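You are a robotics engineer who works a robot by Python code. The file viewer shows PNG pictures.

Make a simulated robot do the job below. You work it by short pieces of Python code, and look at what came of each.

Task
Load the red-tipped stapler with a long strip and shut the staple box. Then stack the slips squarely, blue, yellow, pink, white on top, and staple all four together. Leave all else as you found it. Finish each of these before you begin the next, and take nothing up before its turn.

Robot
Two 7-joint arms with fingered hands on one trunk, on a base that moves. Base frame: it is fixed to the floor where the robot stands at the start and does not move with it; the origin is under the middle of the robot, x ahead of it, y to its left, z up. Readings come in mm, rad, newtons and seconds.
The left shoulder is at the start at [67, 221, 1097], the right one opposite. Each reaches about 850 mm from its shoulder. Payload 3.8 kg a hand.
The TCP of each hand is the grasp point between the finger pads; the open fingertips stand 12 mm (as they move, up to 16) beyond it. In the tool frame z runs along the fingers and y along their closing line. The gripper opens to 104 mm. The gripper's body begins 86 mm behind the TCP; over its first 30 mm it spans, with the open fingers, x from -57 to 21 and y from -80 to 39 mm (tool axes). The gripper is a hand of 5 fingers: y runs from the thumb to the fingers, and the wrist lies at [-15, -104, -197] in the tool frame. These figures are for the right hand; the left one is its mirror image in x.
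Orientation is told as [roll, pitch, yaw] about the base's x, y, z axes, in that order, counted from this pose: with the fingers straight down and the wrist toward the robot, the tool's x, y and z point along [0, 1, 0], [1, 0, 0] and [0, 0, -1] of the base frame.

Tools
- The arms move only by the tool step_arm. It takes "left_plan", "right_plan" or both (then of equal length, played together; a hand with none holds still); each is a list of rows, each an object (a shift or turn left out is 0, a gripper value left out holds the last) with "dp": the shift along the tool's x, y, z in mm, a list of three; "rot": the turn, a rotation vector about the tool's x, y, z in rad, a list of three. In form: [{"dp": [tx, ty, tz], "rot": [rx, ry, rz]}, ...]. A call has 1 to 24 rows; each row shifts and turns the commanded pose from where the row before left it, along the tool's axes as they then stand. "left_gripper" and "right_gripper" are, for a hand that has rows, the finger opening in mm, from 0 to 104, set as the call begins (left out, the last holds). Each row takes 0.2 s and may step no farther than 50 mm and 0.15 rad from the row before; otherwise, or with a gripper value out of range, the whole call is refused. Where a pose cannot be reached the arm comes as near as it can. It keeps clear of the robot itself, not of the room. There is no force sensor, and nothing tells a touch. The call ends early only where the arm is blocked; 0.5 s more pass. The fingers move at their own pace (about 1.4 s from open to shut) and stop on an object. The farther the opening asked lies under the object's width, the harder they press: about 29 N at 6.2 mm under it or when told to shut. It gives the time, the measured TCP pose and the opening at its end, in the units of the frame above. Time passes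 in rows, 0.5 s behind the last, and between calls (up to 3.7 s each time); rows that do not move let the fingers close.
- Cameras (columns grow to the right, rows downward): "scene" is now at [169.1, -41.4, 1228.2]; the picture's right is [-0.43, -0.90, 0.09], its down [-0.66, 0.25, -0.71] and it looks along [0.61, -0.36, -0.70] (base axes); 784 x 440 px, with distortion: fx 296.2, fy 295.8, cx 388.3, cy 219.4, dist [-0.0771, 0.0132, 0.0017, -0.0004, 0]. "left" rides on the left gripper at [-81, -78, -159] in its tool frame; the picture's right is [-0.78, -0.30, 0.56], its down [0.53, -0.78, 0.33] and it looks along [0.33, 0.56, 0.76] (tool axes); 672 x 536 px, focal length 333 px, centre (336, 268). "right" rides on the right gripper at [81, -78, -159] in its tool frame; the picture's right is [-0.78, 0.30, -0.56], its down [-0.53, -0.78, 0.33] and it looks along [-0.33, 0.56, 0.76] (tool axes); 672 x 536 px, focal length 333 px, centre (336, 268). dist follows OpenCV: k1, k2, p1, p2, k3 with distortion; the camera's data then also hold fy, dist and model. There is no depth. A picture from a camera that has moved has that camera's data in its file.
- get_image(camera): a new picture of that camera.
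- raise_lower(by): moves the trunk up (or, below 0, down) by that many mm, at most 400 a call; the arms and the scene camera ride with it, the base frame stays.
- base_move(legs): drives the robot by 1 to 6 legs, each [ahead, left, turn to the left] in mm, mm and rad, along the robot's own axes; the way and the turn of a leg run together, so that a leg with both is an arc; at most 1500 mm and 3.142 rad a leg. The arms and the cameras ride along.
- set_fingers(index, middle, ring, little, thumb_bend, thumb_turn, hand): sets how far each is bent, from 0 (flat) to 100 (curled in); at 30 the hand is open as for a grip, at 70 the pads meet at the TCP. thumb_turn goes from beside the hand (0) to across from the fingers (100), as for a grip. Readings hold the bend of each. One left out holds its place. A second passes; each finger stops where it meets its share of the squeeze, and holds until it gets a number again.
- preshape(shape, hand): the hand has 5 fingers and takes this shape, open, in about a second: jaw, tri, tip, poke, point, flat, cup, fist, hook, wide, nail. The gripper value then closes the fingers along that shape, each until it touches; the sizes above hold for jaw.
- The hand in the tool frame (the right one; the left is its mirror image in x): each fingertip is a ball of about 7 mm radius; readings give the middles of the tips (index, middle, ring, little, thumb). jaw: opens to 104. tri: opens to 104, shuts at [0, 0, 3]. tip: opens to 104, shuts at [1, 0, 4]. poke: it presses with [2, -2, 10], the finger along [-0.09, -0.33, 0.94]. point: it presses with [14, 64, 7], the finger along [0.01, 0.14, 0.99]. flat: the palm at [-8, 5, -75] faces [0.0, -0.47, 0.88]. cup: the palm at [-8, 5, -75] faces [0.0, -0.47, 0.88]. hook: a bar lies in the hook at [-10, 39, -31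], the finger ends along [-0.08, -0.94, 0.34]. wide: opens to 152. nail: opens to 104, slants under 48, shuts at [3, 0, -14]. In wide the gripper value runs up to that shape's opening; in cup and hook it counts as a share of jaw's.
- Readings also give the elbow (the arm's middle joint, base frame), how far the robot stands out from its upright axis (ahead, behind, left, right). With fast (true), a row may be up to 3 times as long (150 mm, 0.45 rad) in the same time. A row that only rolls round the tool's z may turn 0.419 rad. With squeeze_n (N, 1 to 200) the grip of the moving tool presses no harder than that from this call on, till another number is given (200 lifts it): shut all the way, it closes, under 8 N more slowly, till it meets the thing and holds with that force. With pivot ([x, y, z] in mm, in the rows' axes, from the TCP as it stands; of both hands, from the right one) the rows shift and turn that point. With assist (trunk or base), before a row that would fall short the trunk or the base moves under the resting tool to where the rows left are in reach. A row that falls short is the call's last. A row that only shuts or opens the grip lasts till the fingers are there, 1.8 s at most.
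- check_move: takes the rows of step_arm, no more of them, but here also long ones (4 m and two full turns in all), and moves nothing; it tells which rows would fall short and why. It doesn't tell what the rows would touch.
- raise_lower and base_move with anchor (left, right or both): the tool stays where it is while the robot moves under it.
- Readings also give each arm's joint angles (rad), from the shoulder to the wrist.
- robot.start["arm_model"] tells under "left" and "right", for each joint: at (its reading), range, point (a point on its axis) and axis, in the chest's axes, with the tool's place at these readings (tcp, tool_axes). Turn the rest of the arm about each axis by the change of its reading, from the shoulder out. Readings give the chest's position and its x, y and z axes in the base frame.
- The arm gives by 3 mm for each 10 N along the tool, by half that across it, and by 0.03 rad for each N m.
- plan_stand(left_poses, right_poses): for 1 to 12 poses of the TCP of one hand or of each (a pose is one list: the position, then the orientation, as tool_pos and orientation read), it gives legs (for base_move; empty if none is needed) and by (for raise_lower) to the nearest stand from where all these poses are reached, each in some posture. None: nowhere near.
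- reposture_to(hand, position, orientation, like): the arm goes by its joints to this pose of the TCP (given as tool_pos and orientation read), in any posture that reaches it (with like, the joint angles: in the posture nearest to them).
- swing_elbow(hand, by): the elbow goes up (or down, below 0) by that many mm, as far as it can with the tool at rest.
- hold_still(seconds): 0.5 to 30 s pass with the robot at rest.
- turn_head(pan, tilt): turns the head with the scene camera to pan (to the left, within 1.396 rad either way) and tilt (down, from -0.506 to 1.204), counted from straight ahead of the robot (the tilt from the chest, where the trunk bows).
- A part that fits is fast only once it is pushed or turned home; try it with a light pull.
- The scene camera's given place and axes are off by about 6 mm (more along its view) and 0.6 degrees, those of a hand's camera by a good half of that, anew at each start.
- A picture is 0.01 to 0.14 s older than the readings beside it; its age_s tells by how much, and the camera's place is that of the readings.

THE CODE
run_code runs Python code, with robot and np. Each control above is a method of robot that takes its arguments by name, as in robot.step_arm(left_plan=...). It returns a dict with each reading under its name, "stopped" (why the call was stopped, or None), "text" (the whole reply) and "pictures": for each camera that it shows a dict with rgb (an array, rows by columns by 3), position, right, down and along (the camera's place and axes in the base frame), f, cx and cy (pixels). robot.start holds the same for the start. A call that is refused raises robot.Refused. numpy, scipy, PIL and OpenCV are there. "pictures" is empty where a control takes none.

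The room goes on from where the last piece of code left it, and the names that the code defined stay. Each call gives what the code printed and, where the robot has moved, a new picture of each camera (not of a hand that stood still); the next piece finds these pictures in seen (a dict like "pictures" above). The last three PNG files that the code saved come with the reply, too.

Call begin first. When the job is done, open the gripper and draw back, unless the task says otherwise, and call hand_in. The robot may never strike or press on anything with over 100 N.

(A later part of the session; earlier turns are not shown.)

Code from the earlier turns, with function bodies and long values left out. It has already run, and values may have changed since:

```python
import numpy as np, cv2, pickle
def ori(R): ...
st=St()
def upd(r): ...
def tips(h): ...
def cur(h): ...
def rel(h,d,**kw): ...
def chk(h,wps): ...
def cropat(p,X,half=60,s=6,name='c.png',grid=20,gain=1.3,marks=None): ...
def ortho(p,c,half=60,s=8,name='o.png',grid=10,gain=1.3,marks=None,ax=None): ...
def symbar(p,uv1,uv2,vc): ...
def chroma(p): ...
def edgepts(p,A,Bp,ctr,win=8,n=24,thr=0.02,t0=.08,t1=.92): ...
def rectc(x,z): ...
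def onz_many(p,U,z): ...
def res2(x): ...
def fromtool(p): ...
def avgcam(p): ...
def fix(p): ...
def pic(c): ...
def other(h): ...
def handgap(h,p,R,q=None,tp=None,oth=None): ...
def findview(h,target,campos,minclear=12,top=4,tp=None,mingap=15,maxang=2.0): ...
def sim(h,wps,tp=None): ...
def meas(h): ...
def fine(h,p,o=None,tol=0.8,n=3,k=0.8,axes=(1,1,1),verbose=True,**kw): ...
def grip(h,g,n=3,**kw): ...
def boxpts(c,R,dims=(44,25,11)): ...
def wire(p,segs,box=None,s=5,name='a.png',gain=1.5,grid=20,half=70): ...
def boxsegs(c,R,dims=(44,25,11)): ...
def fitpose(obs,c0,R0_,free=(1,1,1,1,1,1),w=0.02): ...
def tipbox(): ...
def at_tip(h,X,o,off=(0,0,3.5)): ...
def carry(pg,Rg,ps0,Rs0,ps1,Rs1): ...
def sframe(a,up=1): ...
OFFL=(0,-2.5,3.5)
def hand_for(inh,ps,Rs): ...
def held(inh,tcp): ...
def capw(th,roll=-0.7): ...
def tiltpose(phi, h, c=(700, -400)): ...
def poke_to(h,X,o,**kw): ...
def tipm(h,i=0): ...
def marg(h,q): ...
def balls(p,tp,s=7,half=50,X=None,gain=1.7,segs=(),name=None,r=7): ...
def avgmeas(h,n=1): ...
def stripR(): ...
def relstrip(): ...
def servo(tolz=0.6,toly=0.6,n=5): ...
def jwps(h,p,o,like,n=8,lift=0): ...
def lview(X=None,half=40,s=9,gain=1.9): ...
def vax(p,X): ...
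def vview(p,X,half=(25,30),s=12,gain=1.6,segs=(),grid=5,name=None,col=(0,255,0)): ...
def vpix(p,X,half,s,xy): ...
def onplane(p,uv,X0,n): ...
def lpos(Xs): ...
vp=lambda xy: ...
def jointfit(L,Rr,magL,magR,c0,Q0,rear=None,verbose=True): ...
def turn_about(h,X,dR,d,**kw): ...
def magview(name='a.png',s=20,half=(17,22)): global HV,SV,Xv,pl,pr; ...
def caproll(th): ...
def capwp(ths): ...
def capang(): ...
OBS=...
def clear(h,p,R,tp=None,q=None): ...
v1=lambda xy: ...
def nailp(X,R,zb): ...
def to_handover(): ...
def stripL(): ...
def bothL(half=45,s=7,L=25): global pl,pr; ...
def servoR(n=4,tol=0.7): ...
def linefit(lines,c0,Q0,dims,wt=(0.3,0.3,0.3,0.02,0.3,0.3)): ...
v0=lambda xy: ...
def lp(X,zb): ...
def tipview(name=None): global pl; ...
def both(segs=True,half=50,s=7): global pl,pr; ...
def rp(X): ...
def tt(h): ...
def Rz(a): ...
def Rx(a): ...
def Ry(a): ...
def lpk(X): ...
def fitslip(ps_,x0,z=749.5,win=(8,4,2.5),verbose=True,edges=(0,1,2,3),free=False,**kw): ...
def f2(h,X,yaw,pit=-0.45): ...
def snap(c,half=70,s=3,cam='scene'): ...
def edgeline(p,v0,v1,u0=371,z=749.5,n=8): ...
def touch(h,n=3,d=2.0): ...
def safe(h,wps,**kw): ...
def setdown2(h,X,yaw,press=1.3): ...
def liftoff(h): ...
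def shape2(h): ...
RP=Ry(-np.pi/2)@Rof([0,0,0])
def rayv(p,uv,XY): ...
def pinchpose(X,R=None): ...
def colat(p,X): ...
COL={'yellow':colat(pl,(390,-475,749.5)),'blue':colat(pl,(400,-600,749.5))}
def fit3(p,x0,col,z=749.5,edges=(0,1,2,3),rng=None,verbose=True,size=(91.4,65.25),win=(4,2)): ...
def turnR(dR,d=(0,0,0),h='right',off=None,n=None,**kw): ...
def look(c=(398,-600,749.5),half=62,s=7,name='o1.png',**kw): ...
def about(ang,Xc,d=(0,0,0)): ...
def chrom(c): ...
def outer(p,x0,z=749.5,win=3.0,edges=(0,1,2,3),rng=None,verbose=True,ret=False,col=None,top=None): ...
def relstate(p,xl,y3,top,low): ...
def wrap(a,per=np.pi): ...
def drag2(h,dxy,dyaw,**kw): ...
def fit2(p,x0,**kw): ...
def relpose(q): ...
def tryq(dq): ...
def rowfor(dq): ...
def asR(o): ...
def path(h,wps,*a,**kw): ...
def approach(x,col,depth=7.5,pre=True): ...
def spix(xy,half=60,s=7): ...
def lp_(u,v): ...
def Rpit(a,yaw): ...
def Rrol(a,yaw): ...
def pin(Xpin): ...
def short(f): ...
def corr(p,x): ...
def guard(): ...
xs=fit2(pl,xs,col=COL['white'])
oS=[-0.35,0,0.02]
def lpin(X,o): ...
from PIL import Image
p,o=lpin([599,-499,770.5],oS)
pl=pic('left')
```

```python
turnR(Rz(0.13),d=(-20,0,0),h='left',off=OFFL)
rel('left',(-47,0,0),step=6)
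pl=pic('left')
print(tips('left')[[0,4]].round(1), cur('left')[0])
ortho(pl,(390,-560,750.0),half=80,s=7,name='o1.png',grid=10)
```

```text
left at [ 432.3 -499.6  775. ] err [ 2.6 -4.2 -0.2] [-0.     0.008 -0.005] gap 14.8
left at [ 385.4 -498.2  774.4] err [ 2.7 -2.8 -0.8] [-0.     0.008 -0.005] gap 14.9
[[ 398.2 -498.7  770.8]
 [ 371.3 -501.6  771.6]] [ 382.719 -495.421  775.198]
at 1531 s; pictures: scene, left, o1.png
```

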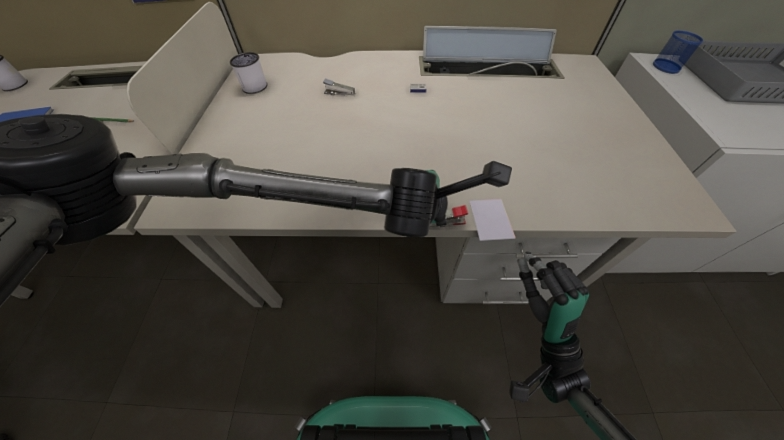

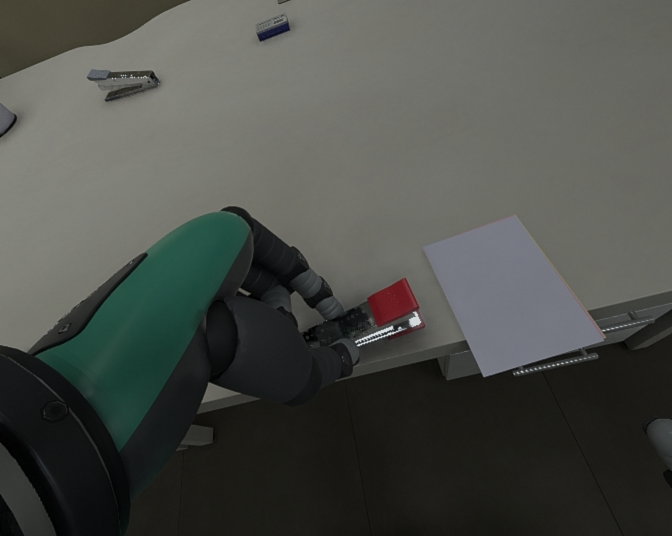

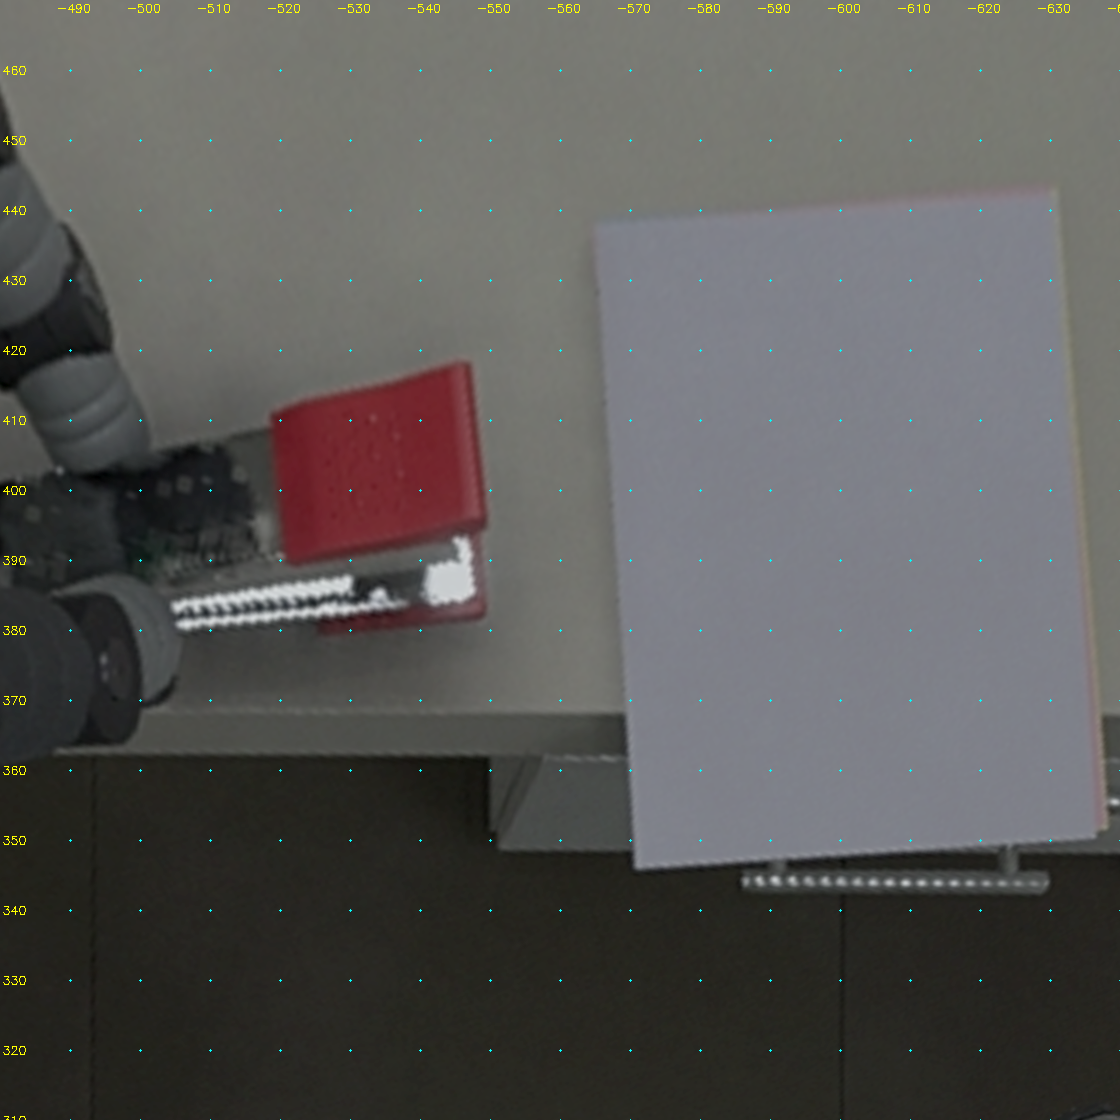

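```python
OBS['red']=((372,-550,750),(402,-460,789))
rel('left',(0,0,-1.5))
grip('right',30,n=2,squeeze_n=200)
print(tt('right'))
THB=tt('right')[4].copy()
def thpose(X,R):
    return (np.array(X,float)-R@THB, ori(R))
for yaw in (0.25,0.4):
  for a in (0.1,0.2,0.28):
    R_=Rz(yaw)@Ry(a)@Rx(0.17)@RP
    w=[thpose([320,-583,735],R_),thpose([355.5,-583,735],R_),thpose([355.5,-583,758],R_)]
    cam=w[2][0]+R_@np.array([81,-78,-159.])
    print(yaw,a,sim('right',w),cam.round(0), (R_[:,2]).round(2))
    print(chk('right',w)[:200])
```

```text
left at [ 385.8 -497.2  772. ] err [ 3.1 -1.8 -1.7] [-0.     0.01  -0.005] gap 14.6
right gap 28.4 idx [-0.4, 22.2, 3.6] thumb [-0.3, -23.5, 2.8] pos [ 301.3 -642.6  758.1]
[[ -0.4  22.2   3.6]
 [ -8.3  -3.1 -47.6]
 [-25.4  -7.5 -56. ]
 [-35.7  -9.  -61.3]
 [ -0.3 -23.5   2.8]]
0.25 0.1 (0.0, -7.5, 66.7, array([-0.26,  0.35, -0.27,  1.77,  0.43,  0.9 , -0.06])) [ 174. -537.  734.] [ 0.96  0.25 -0.1 ]
every row is in reach
right fingertips at the last pose, as now bent (base frame): [[517.0, -461.0, 803.0], [472.0, -492.0, 782.0], [473.0, -510.0, 776.0], [473.0, -522.0, 773.0], [508.0, -457.0, 759.
0.25 0.2 (0.0, -7.5, 66.7, array([-0.31,  0.36, -0.24,  1.87,  0.46,  0.75, -0.1 ])) [ 172. -538.  751.] [ 0.95  0.24 -0.2 ]
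every row is in reach
right fingertips at the last pose, as now bent (base frame): [[521.0, -459.0, 802.0], [474.0, -491.0, 787.0], [474.0, -509.0, 781.0], [475.0, -521.0, 779.0], [508.0, -457.0, 758.
0.25 0.28 (0.0, -7.5, 66.7, array([-0.34,  0.35, -0.21,  1.94,  0.49,  0.63, -0.14])) [ 172. -538.  764.] [ 0.93  0.24 -0.28]
every row is in reach
right fingertips at the last pose, as now bent (base frame): [[524.0, -457.0, 801.0], [476.0, -489.0, 790.0], [476.0, -508.0, 786.0], [476.0, -520.0, 784.0], [508.0, -457.0, 759.
0.4 0.1 (0.0, -7.5, 66.7, array([-0.22,  0.48, -0.29,  1.75,  0.41,  0.91,  0.09])) [ 169. -565.  734.] [ 0.92  0.39 -0.1 ]
every row is in reach
right fingertips at the last pose, as now bent (base frame): [[517.0, -460.0, 803.0], [477.0, -497.0, 782.0], [481.0, -515.0, 776.0], [483.0, -526.0, 773.0], [508.0, -457.0, 759.
0.4 0.2 (0.0, -7.5, 66.7, array([-0.27,  0.5 , -0.26,  1.84,  0.44,  0.77,  0.06])) [ 167. -566.  751.] [ 0.9   0.38 -0.2 ]
every row is in reach
right fingertips at the last pose, as now bent (base frame): [[521.0, -457.0, 802.0], [479.0, -495.0, 787.0], [482.0, -514.0, 782.0], [485.0, -525.0, 779.0], [508.0, -457.0, 759.
0.4 0.28 (0.0, -7.5, 66.7, array([-0.3 ,  0.51, -0.23,  1.91,  0.47,  0.65,  0.03])) [ 167. -566.  764.] [ 0.89  0.37 -0.28]
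every row is in reach
right fingertips at the last pose, as now bent (base frame): [[523.0, -455.0, 801.0], [481.0, -494.0, 790.0], [484.0, -512.0, 786.0], [486.0, -524.0, 784.0], [508.0, -457.0, 758.
at 1533 s; pictures: scene, right
```

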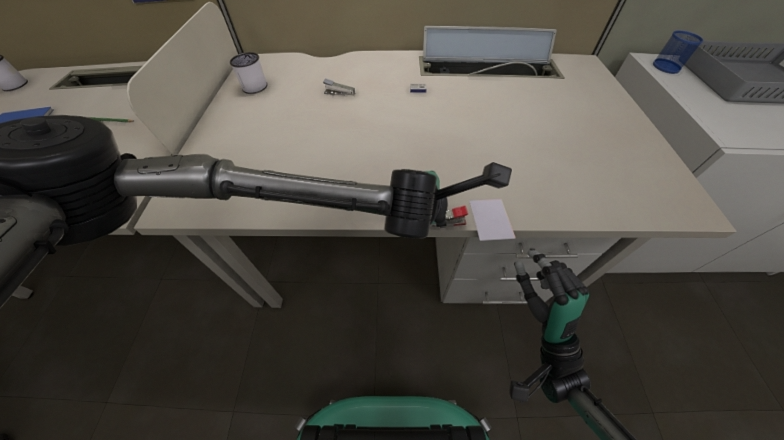

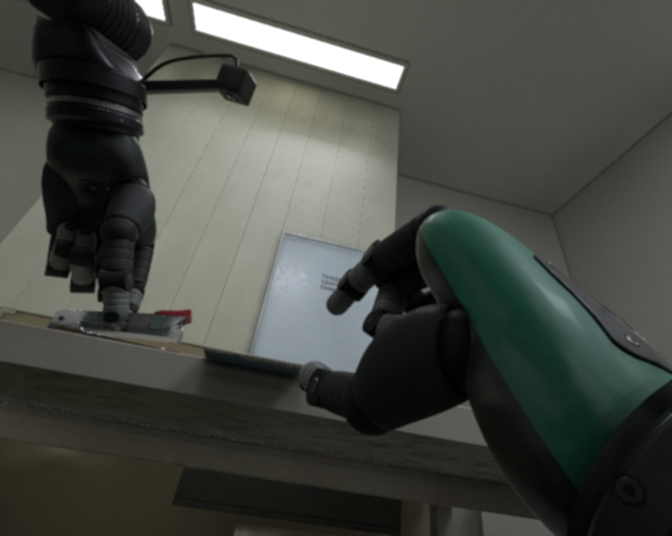

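```python
RL_=Rz(0.25)@Ry(0.24)@Rx(0.17)@RP
w=[thpose([315,-590,734],RL_)]
print(sim('right',w))
safe('right',w)
p,o=thpose([330,-583,734],RL_)
fine('right',p,o,n=2)
print(tips('right').round(1))
pl=pic('left'); pr=pic('right')
ortho(pl,(380,-570,750.0),half=70,s=7,name='o1.png',grid=10)
print(pr['position'])
cropat(pr,[370,-560,755],half=110,s=5,name='c.png',grid=0,gain=1.5)
```

```text
(0.0, 23.0, 86.1, array([-0.42,  0.39, -0.24,  1.87,  0.46,  0.82, -0.1 ]))
right at [ 321.6 -594.2  759.2] err [ 3.  -1.3  2. ] [-0.    -0.001 -0.01 ] gap 28.4
right fine [ 333.9 -585.5  756.8] err [ 0.2  0.4 -0.4] [ 0.002  0.004 -0.008] it 1 cmd [ 332.2 -585.9  757.4]
[[ 342.9 -588.1  777.1]
 [ 289.4 -604.9  763.9]
 [ 283.6 -622.9  758.9]
 [ 280.2 -633.9  757. ]
 [ 329.7 -583.2  733.6]]
[ 154.198 -538.1    738.231]
at 1535 s; pictures: scene, right, o1.png, c.png
```

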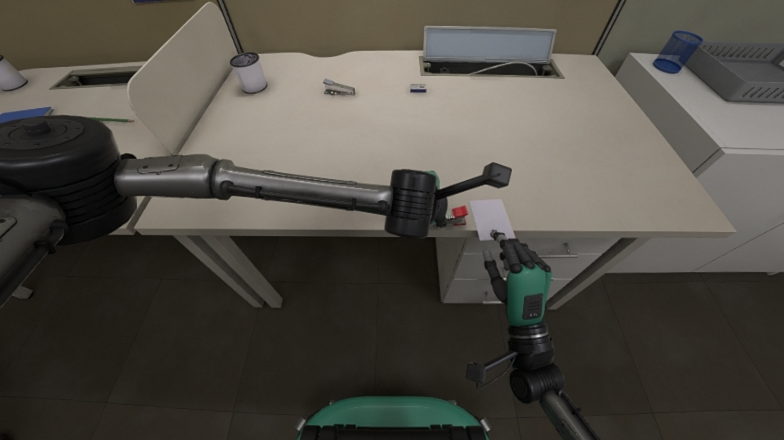

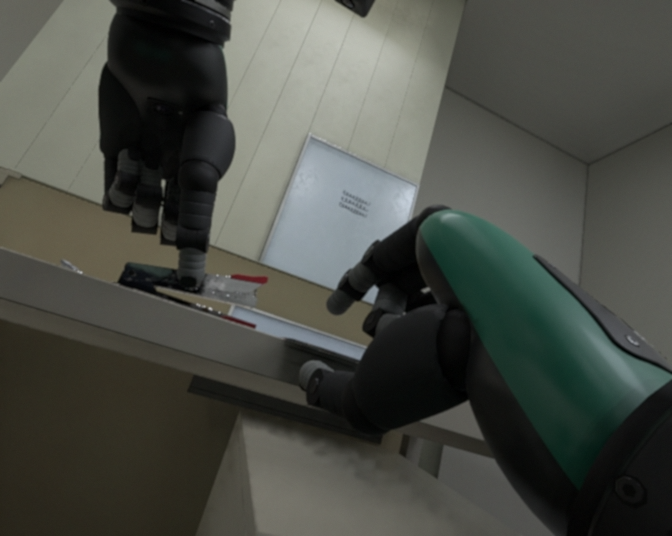

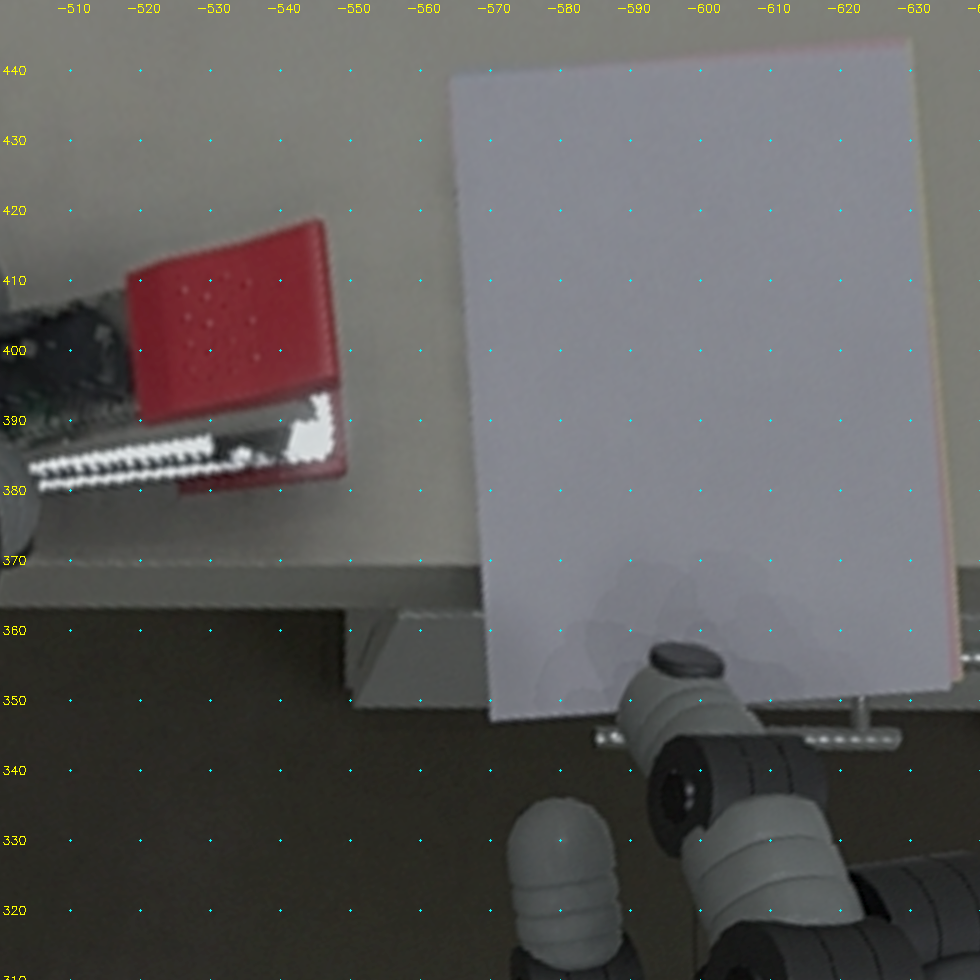

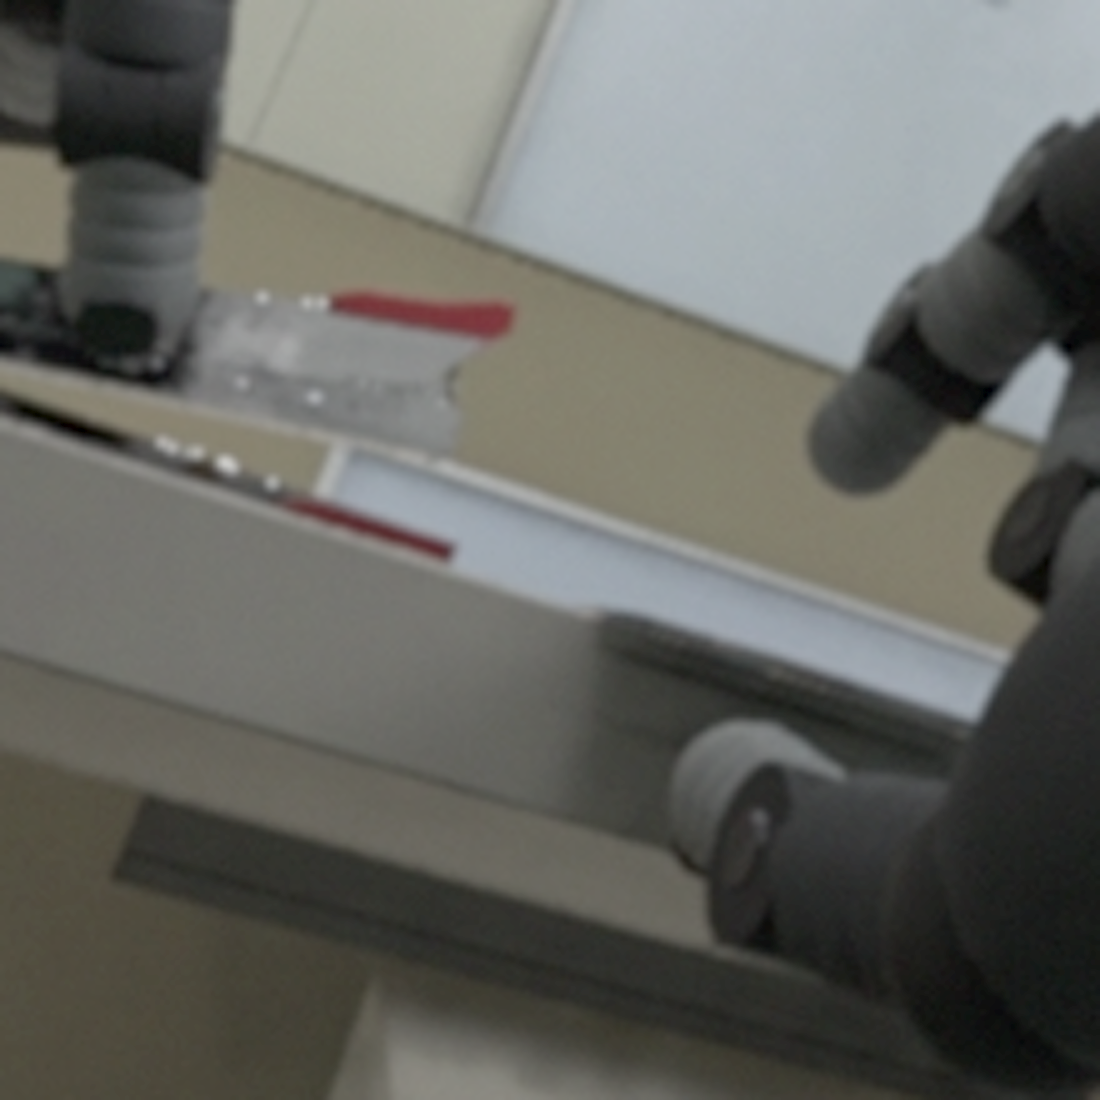

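```python
rel('right',(22,0,0),step=4)
print(tips('right')[4].round(1))
t=tips('right')[4]
rel('right',(355.5-t[0],0,0),step=2)
print(tips('right')[4].round(1))
rel('right',(0,0,11),step=1.0)
print(tips('right')[4].round(1))
pl=pic('left'); pr=pic('right')
ortho(pl,(390,-585,750.0),half=65,s=8,name='o1.png',grid=10)
vview(pr,[375,-570,758],half=(60,22),s=10,gain=1.6,grid=5,name='v.png')
```

```text
right at [ 355.8 -586.4  757.6] err [ 1.6 -0.5  0.2] [ 0.001  0.002 -0.007] gap 28.4
[ 352.1 -583.5  734.4]
right at [ 358.7 -588.3  756.3] err [ 1.2 -2.4 -1.1] [ 0.001  0.002 -0.007] gap 28.4
[ 355.1 -585.4  733.1]
right at [ 357.9 -587.   770. ] err [ 0.3 -1.   1.6] [ 0.001  0.003 -0.007] gap 28.4
[ 354.2 -584.   746.8]
at 1540 s; pictures: scene, right, o1.png, v.png
```

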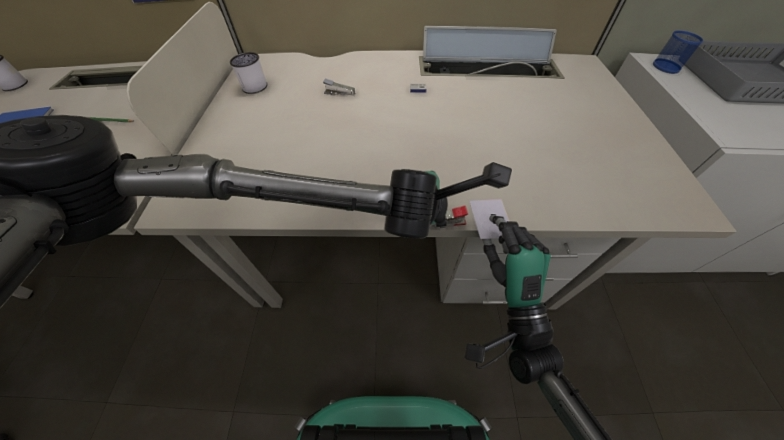

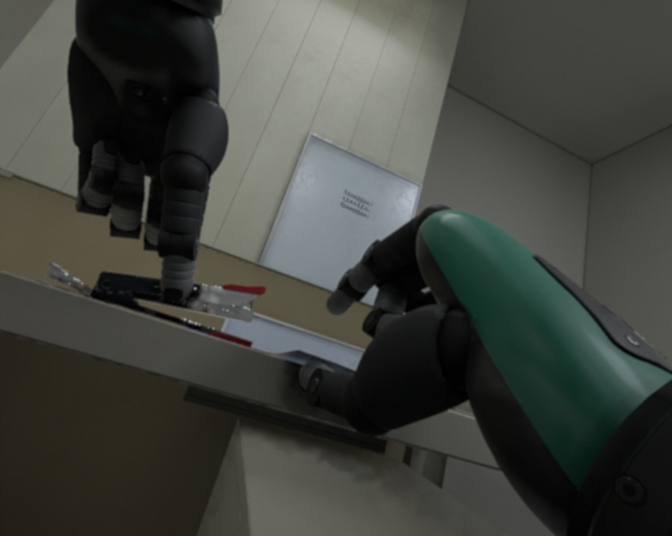

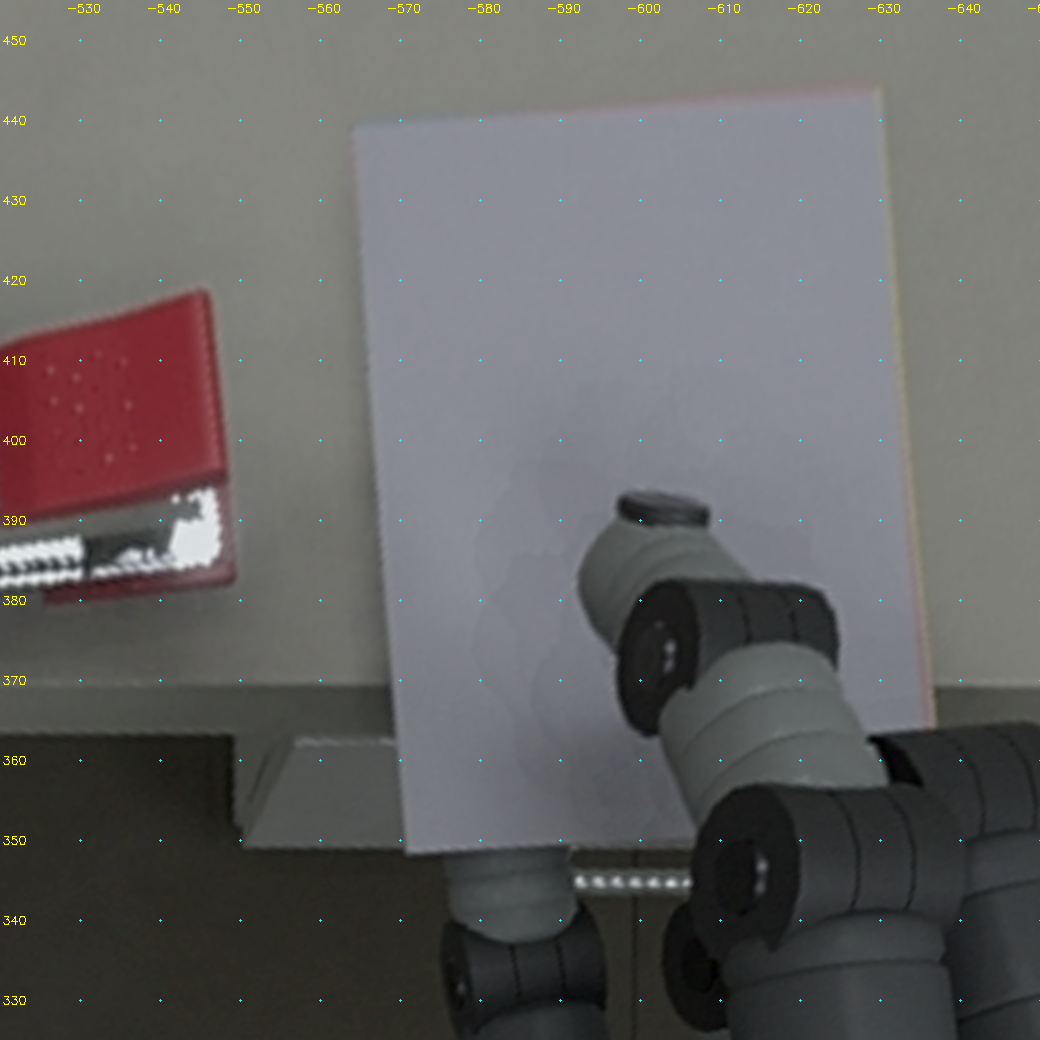

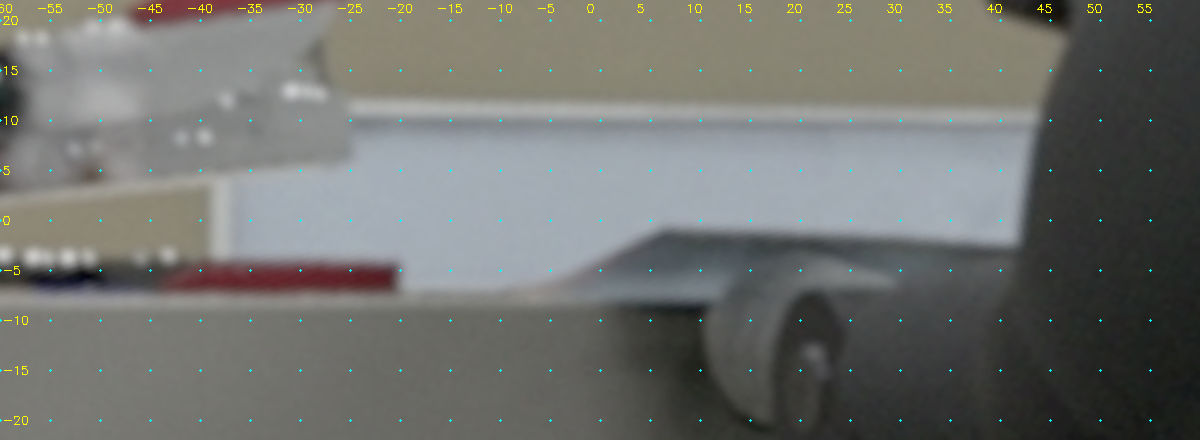

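```python
import cv2
turnR(Rz(-0.04),d=(-6,0,0),h='left',off=OFFL)
rel('right',(0.8,0,7),step=1.0)
print(tips('right')[4].round(1))
pl=pic('left'); pr=pic('right')
ortho(pl,(390,-585,750.0),half=65,s=8,name='o1.png',grid=10)
def edgeview(p,v0=-567.5,u0=391,slope=0.063,s=10,name='e.png'):
    us=np.arange(340,450,1/s); zs=np.arange(775,742,-1/s)
    U,Z=np.meshgrid(us,zs)
    X=np.stack([U,v0+(U-u0)*slope,Z],-1).reshape(-1,3)
    d=X-p['position']
    x=d@p['right']; y=d@p['down']; z=d@p['along']
    mx=(p['cx']+p['f']*x/z).reshape(U.shape).astype(np.float32); my=(p['cy']+p['f']*y/z).reshape(U.shape).astype(np.float32)
    im=cv2.remap(p['rgb'],mx,my,cv2.INTER_CUBIC)
    im=np.clip(im*1.5,0,255).astype(np.uint8).copy()
    for u in range(340,450,10):
        cv2.putText(im,str(u),(int((u-340)*s),12),0,0.4,(255,255,0))
        for z in range(745,775,5):
            cv2.circle(im,(int((u-340)*s),int((775-z)*s)),1,(0,255,255),-1)
    for z in range(745,775,5): cv2.putText(im,str(z),(0,int((775-z)*s)),0,0.4,(255,255,0))
    Image.fromarray(im).save(name)
edgeview(pr)
vview(pr,[375,-570,758],half=(60,22),s=10,gain=1.6,grid=5,name='v.png')
print(pr['position'])
```

```text
left at [ 380.3 -497.   772.9] err [ 3.5 -1.5 -0.8] [-0.001  0.008 -0.001] gap 14.6
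right at [ 360.3 -586.4  777.2] err [ 1.9 -0.5  1.8] [ 0.002  0.003 -0.008] gap 28.4
[ 356.6 -583.5  754. ]
[ 180.552 -538.644  758.091]
at 1543 s; pictures: scene, right, left, o1.png, e.png, v.png
```

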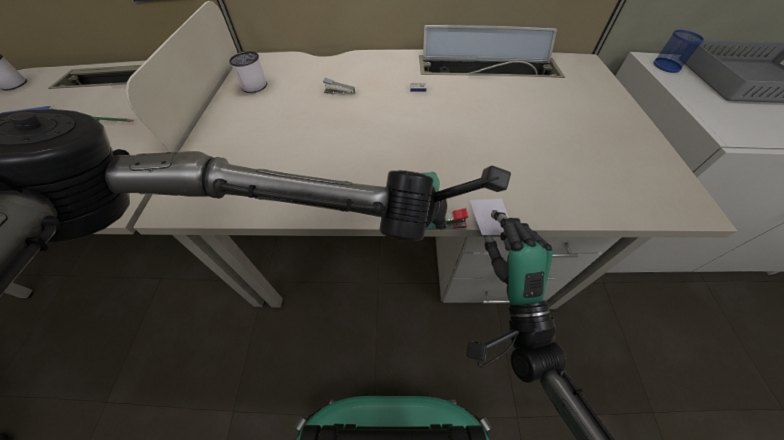

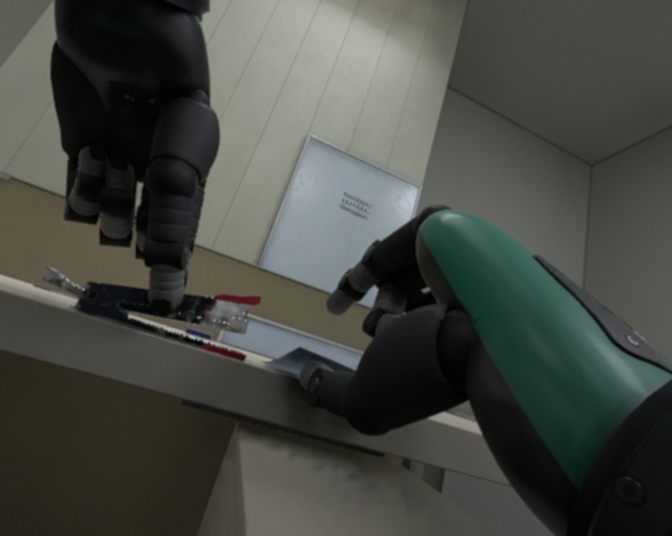

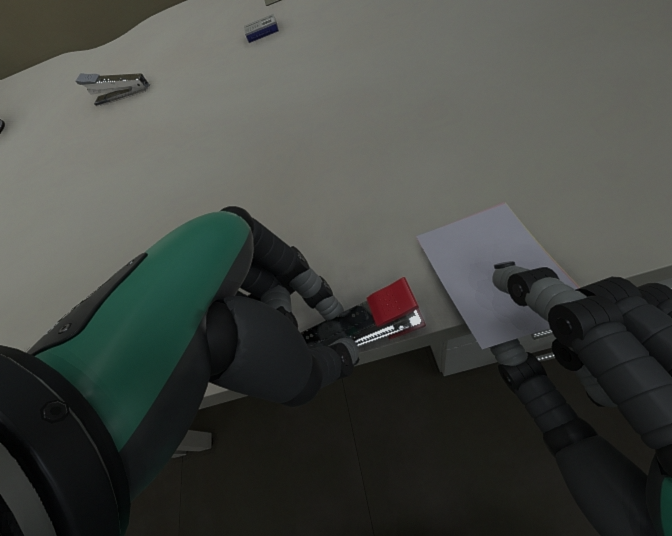

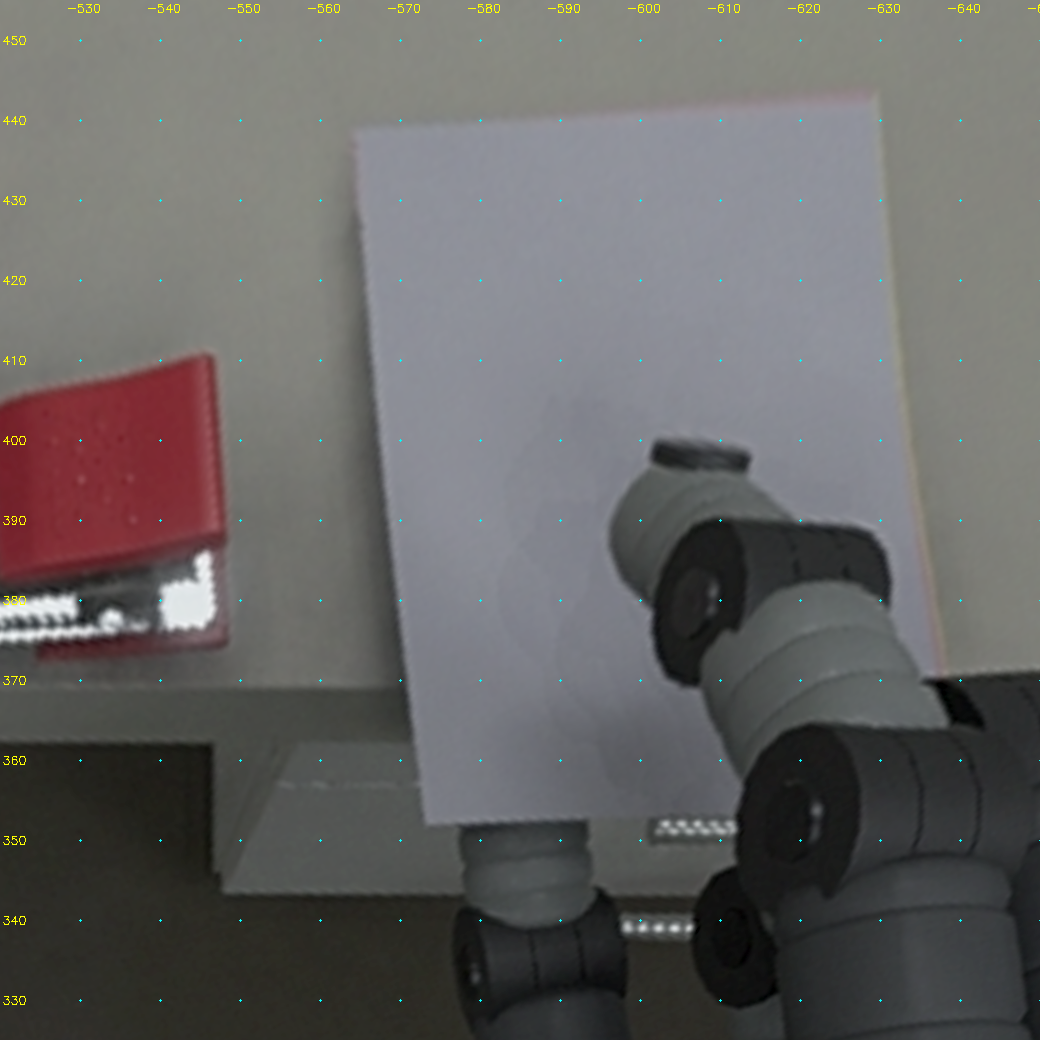

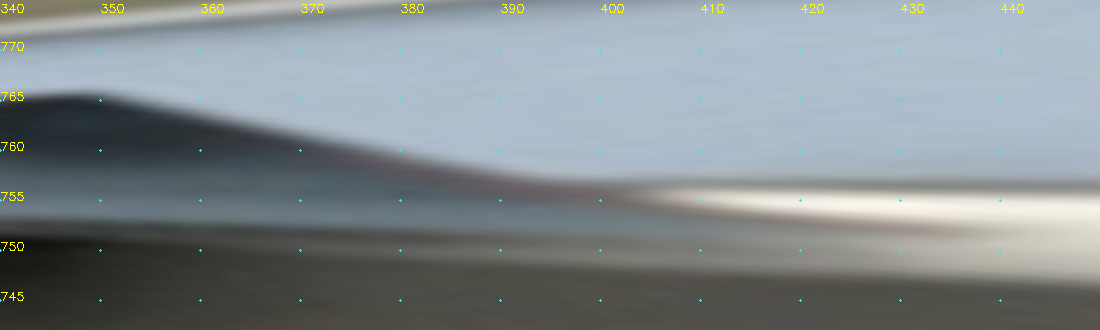

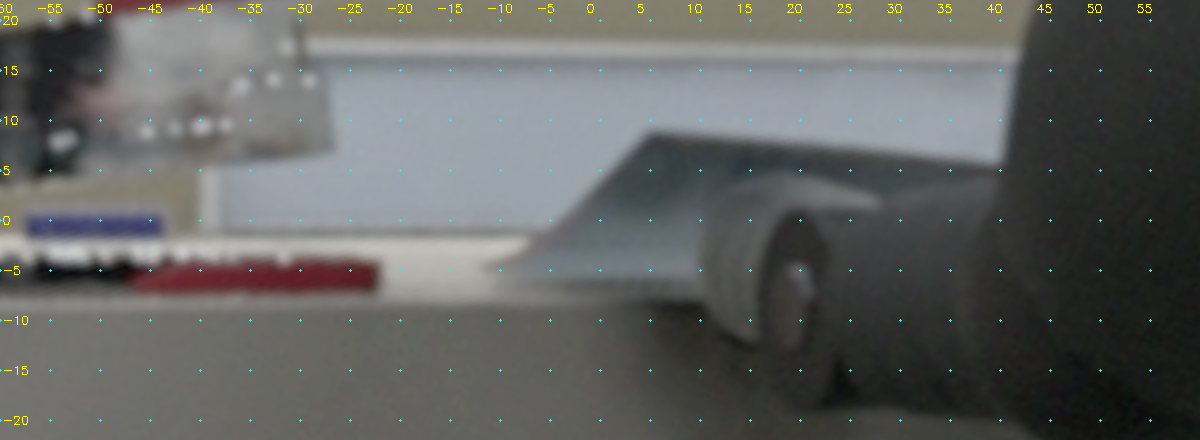

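```python
rel('right',(0.3,0,3.2),step=0.8)
print(tips('right')[4].round(1))
rel('left',(0,-15,-0.3),step=2.5)
pl=pic('left'); pr=pic('right')
ortho(pl,(390,-585,750.0),half=65,s=8,name='o1.png',grid=10)
edgeview(pr)
vview(pr,[375,-570,758],half=(50,20),s=12,gain=1.6,grid=5,name='v.png')
```

```text
right at [ 360.2 -585.9  778.7] err [1.5 0.1 0.1] [ 0.002  0.003 -0.008] gap 28.4
[ 356.5 -582.9  755.5]
left at [ 378.7 -514.2  772.1] err [ 1.9 -3.6 -1.3] [-0.001  0.008 -0.001] gap 13.6
at 1546 s; pictures: scene, right, left, o1.png, e.png, v.png
```

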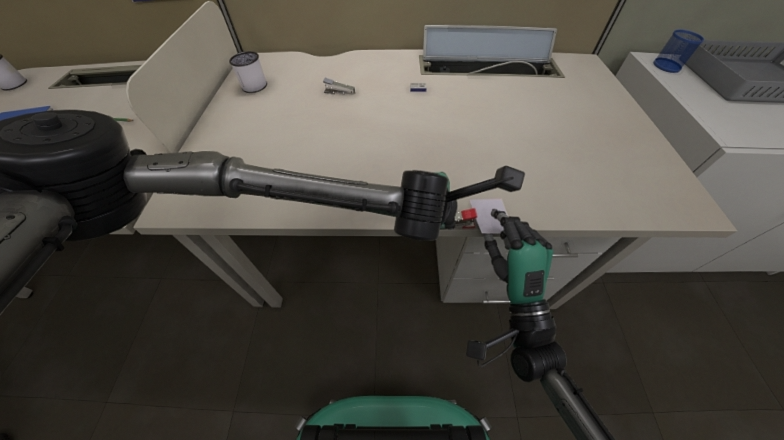

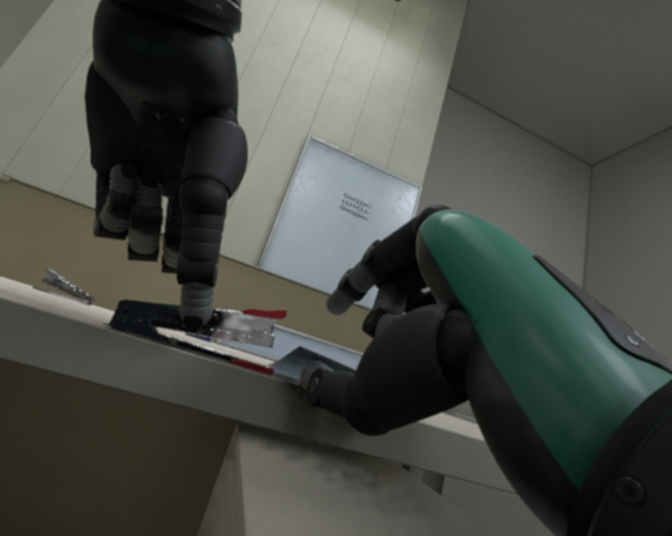

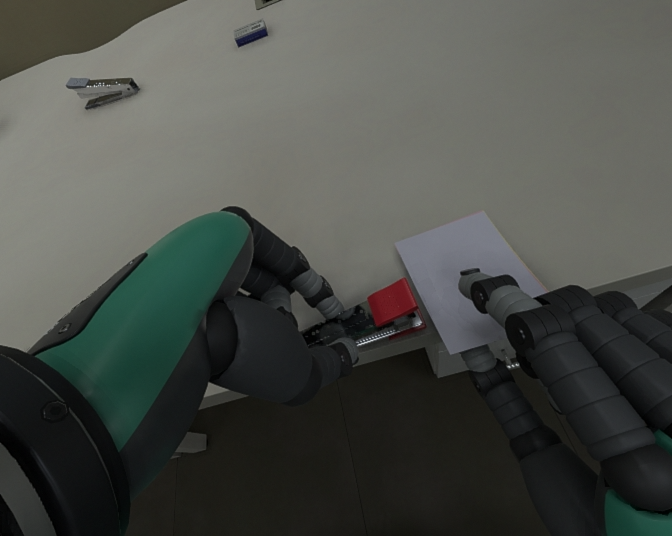

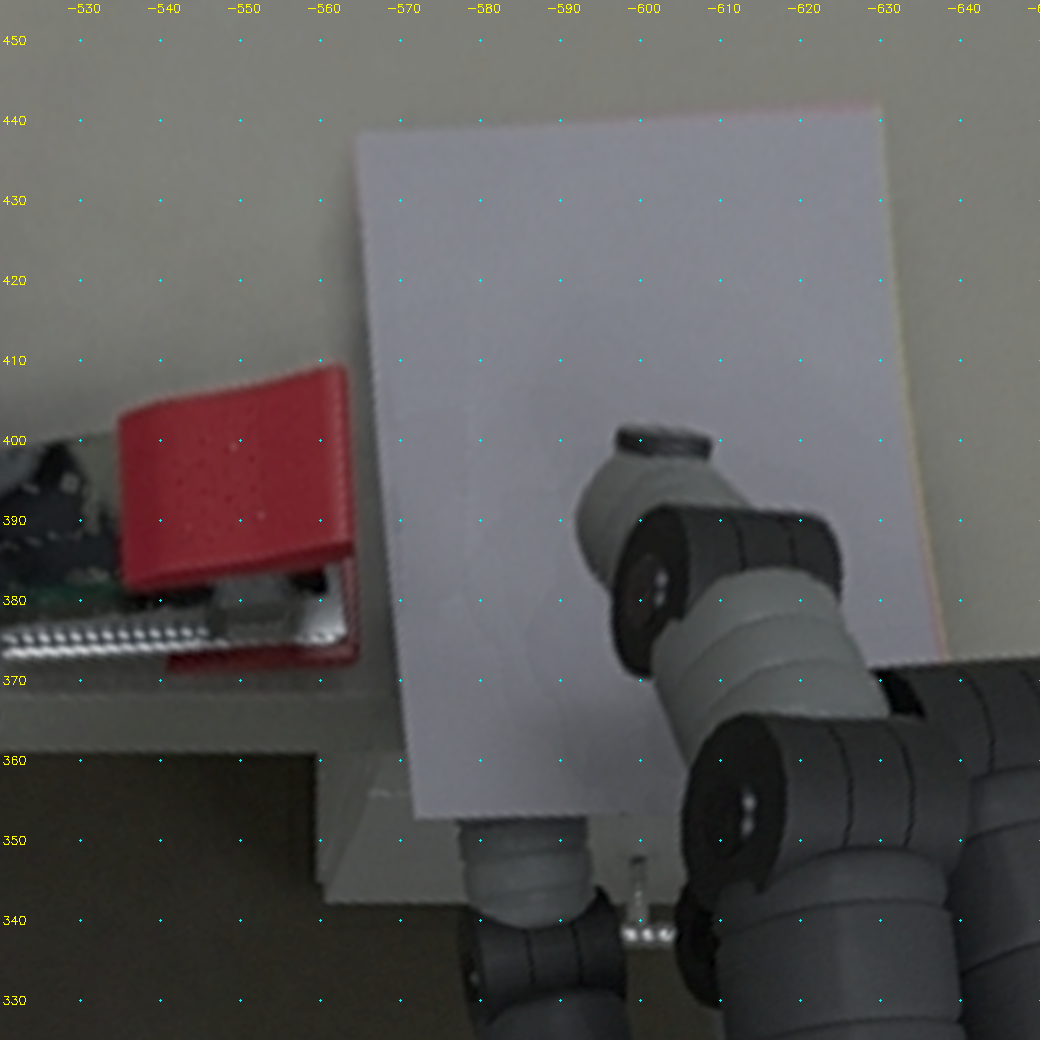

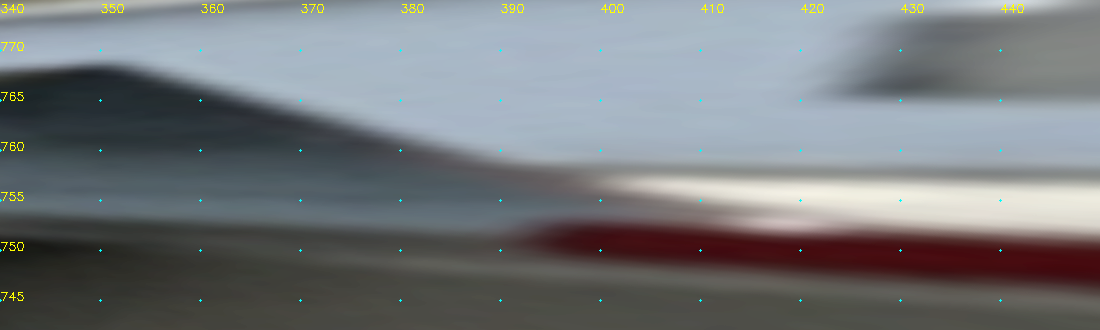

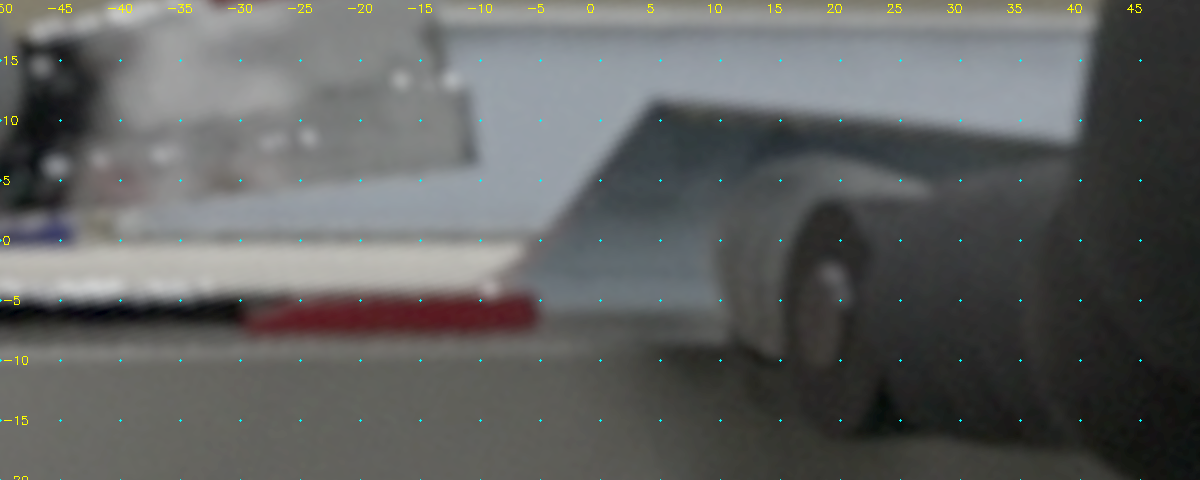

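```python
print(st.r['right_bend'])
b=st.r['right_bend']
bi=b['index'] if isinstance(b,dict) else b[0]
upd(robot.set_fingers(index=max(20,bi-14),hand='right'))
print(st.r['right_bend'], tips('right').round(1))
rel('left',(1.5,-9,0),step=1.5)
pl=pic('left'); pr=pic('right')
ortho(pl,(390,-585,750.0),half=65,s=8,name='o1.png',grid=10)
vview(pr,[375,-570,758],half=(50,20),s=12,gain=1.6,grid=5,name='v.png')
```

```text
[58.0, 93.0, 95.0, 96.0, 58.0, 100.0]
[44.0, 93.0, 95.0, 96.0, 58.0, 100.0] [[ 373.4 -583.7  818.5]
 [ 316.  -604.7  785.8]
 [ 310.3 -622.7  780.8]
 [ 306.9 -633.8  778.9]
 [ 356.4 -583.   755.5]]
left at [ 381.1 -521.7  771.5] err [ 2.9 -2.2 -1.9] [-0.001  0.01  -0.003] gap 14.6
at 1549 s; pictures: scene, right, left, o1.png, v.png
```

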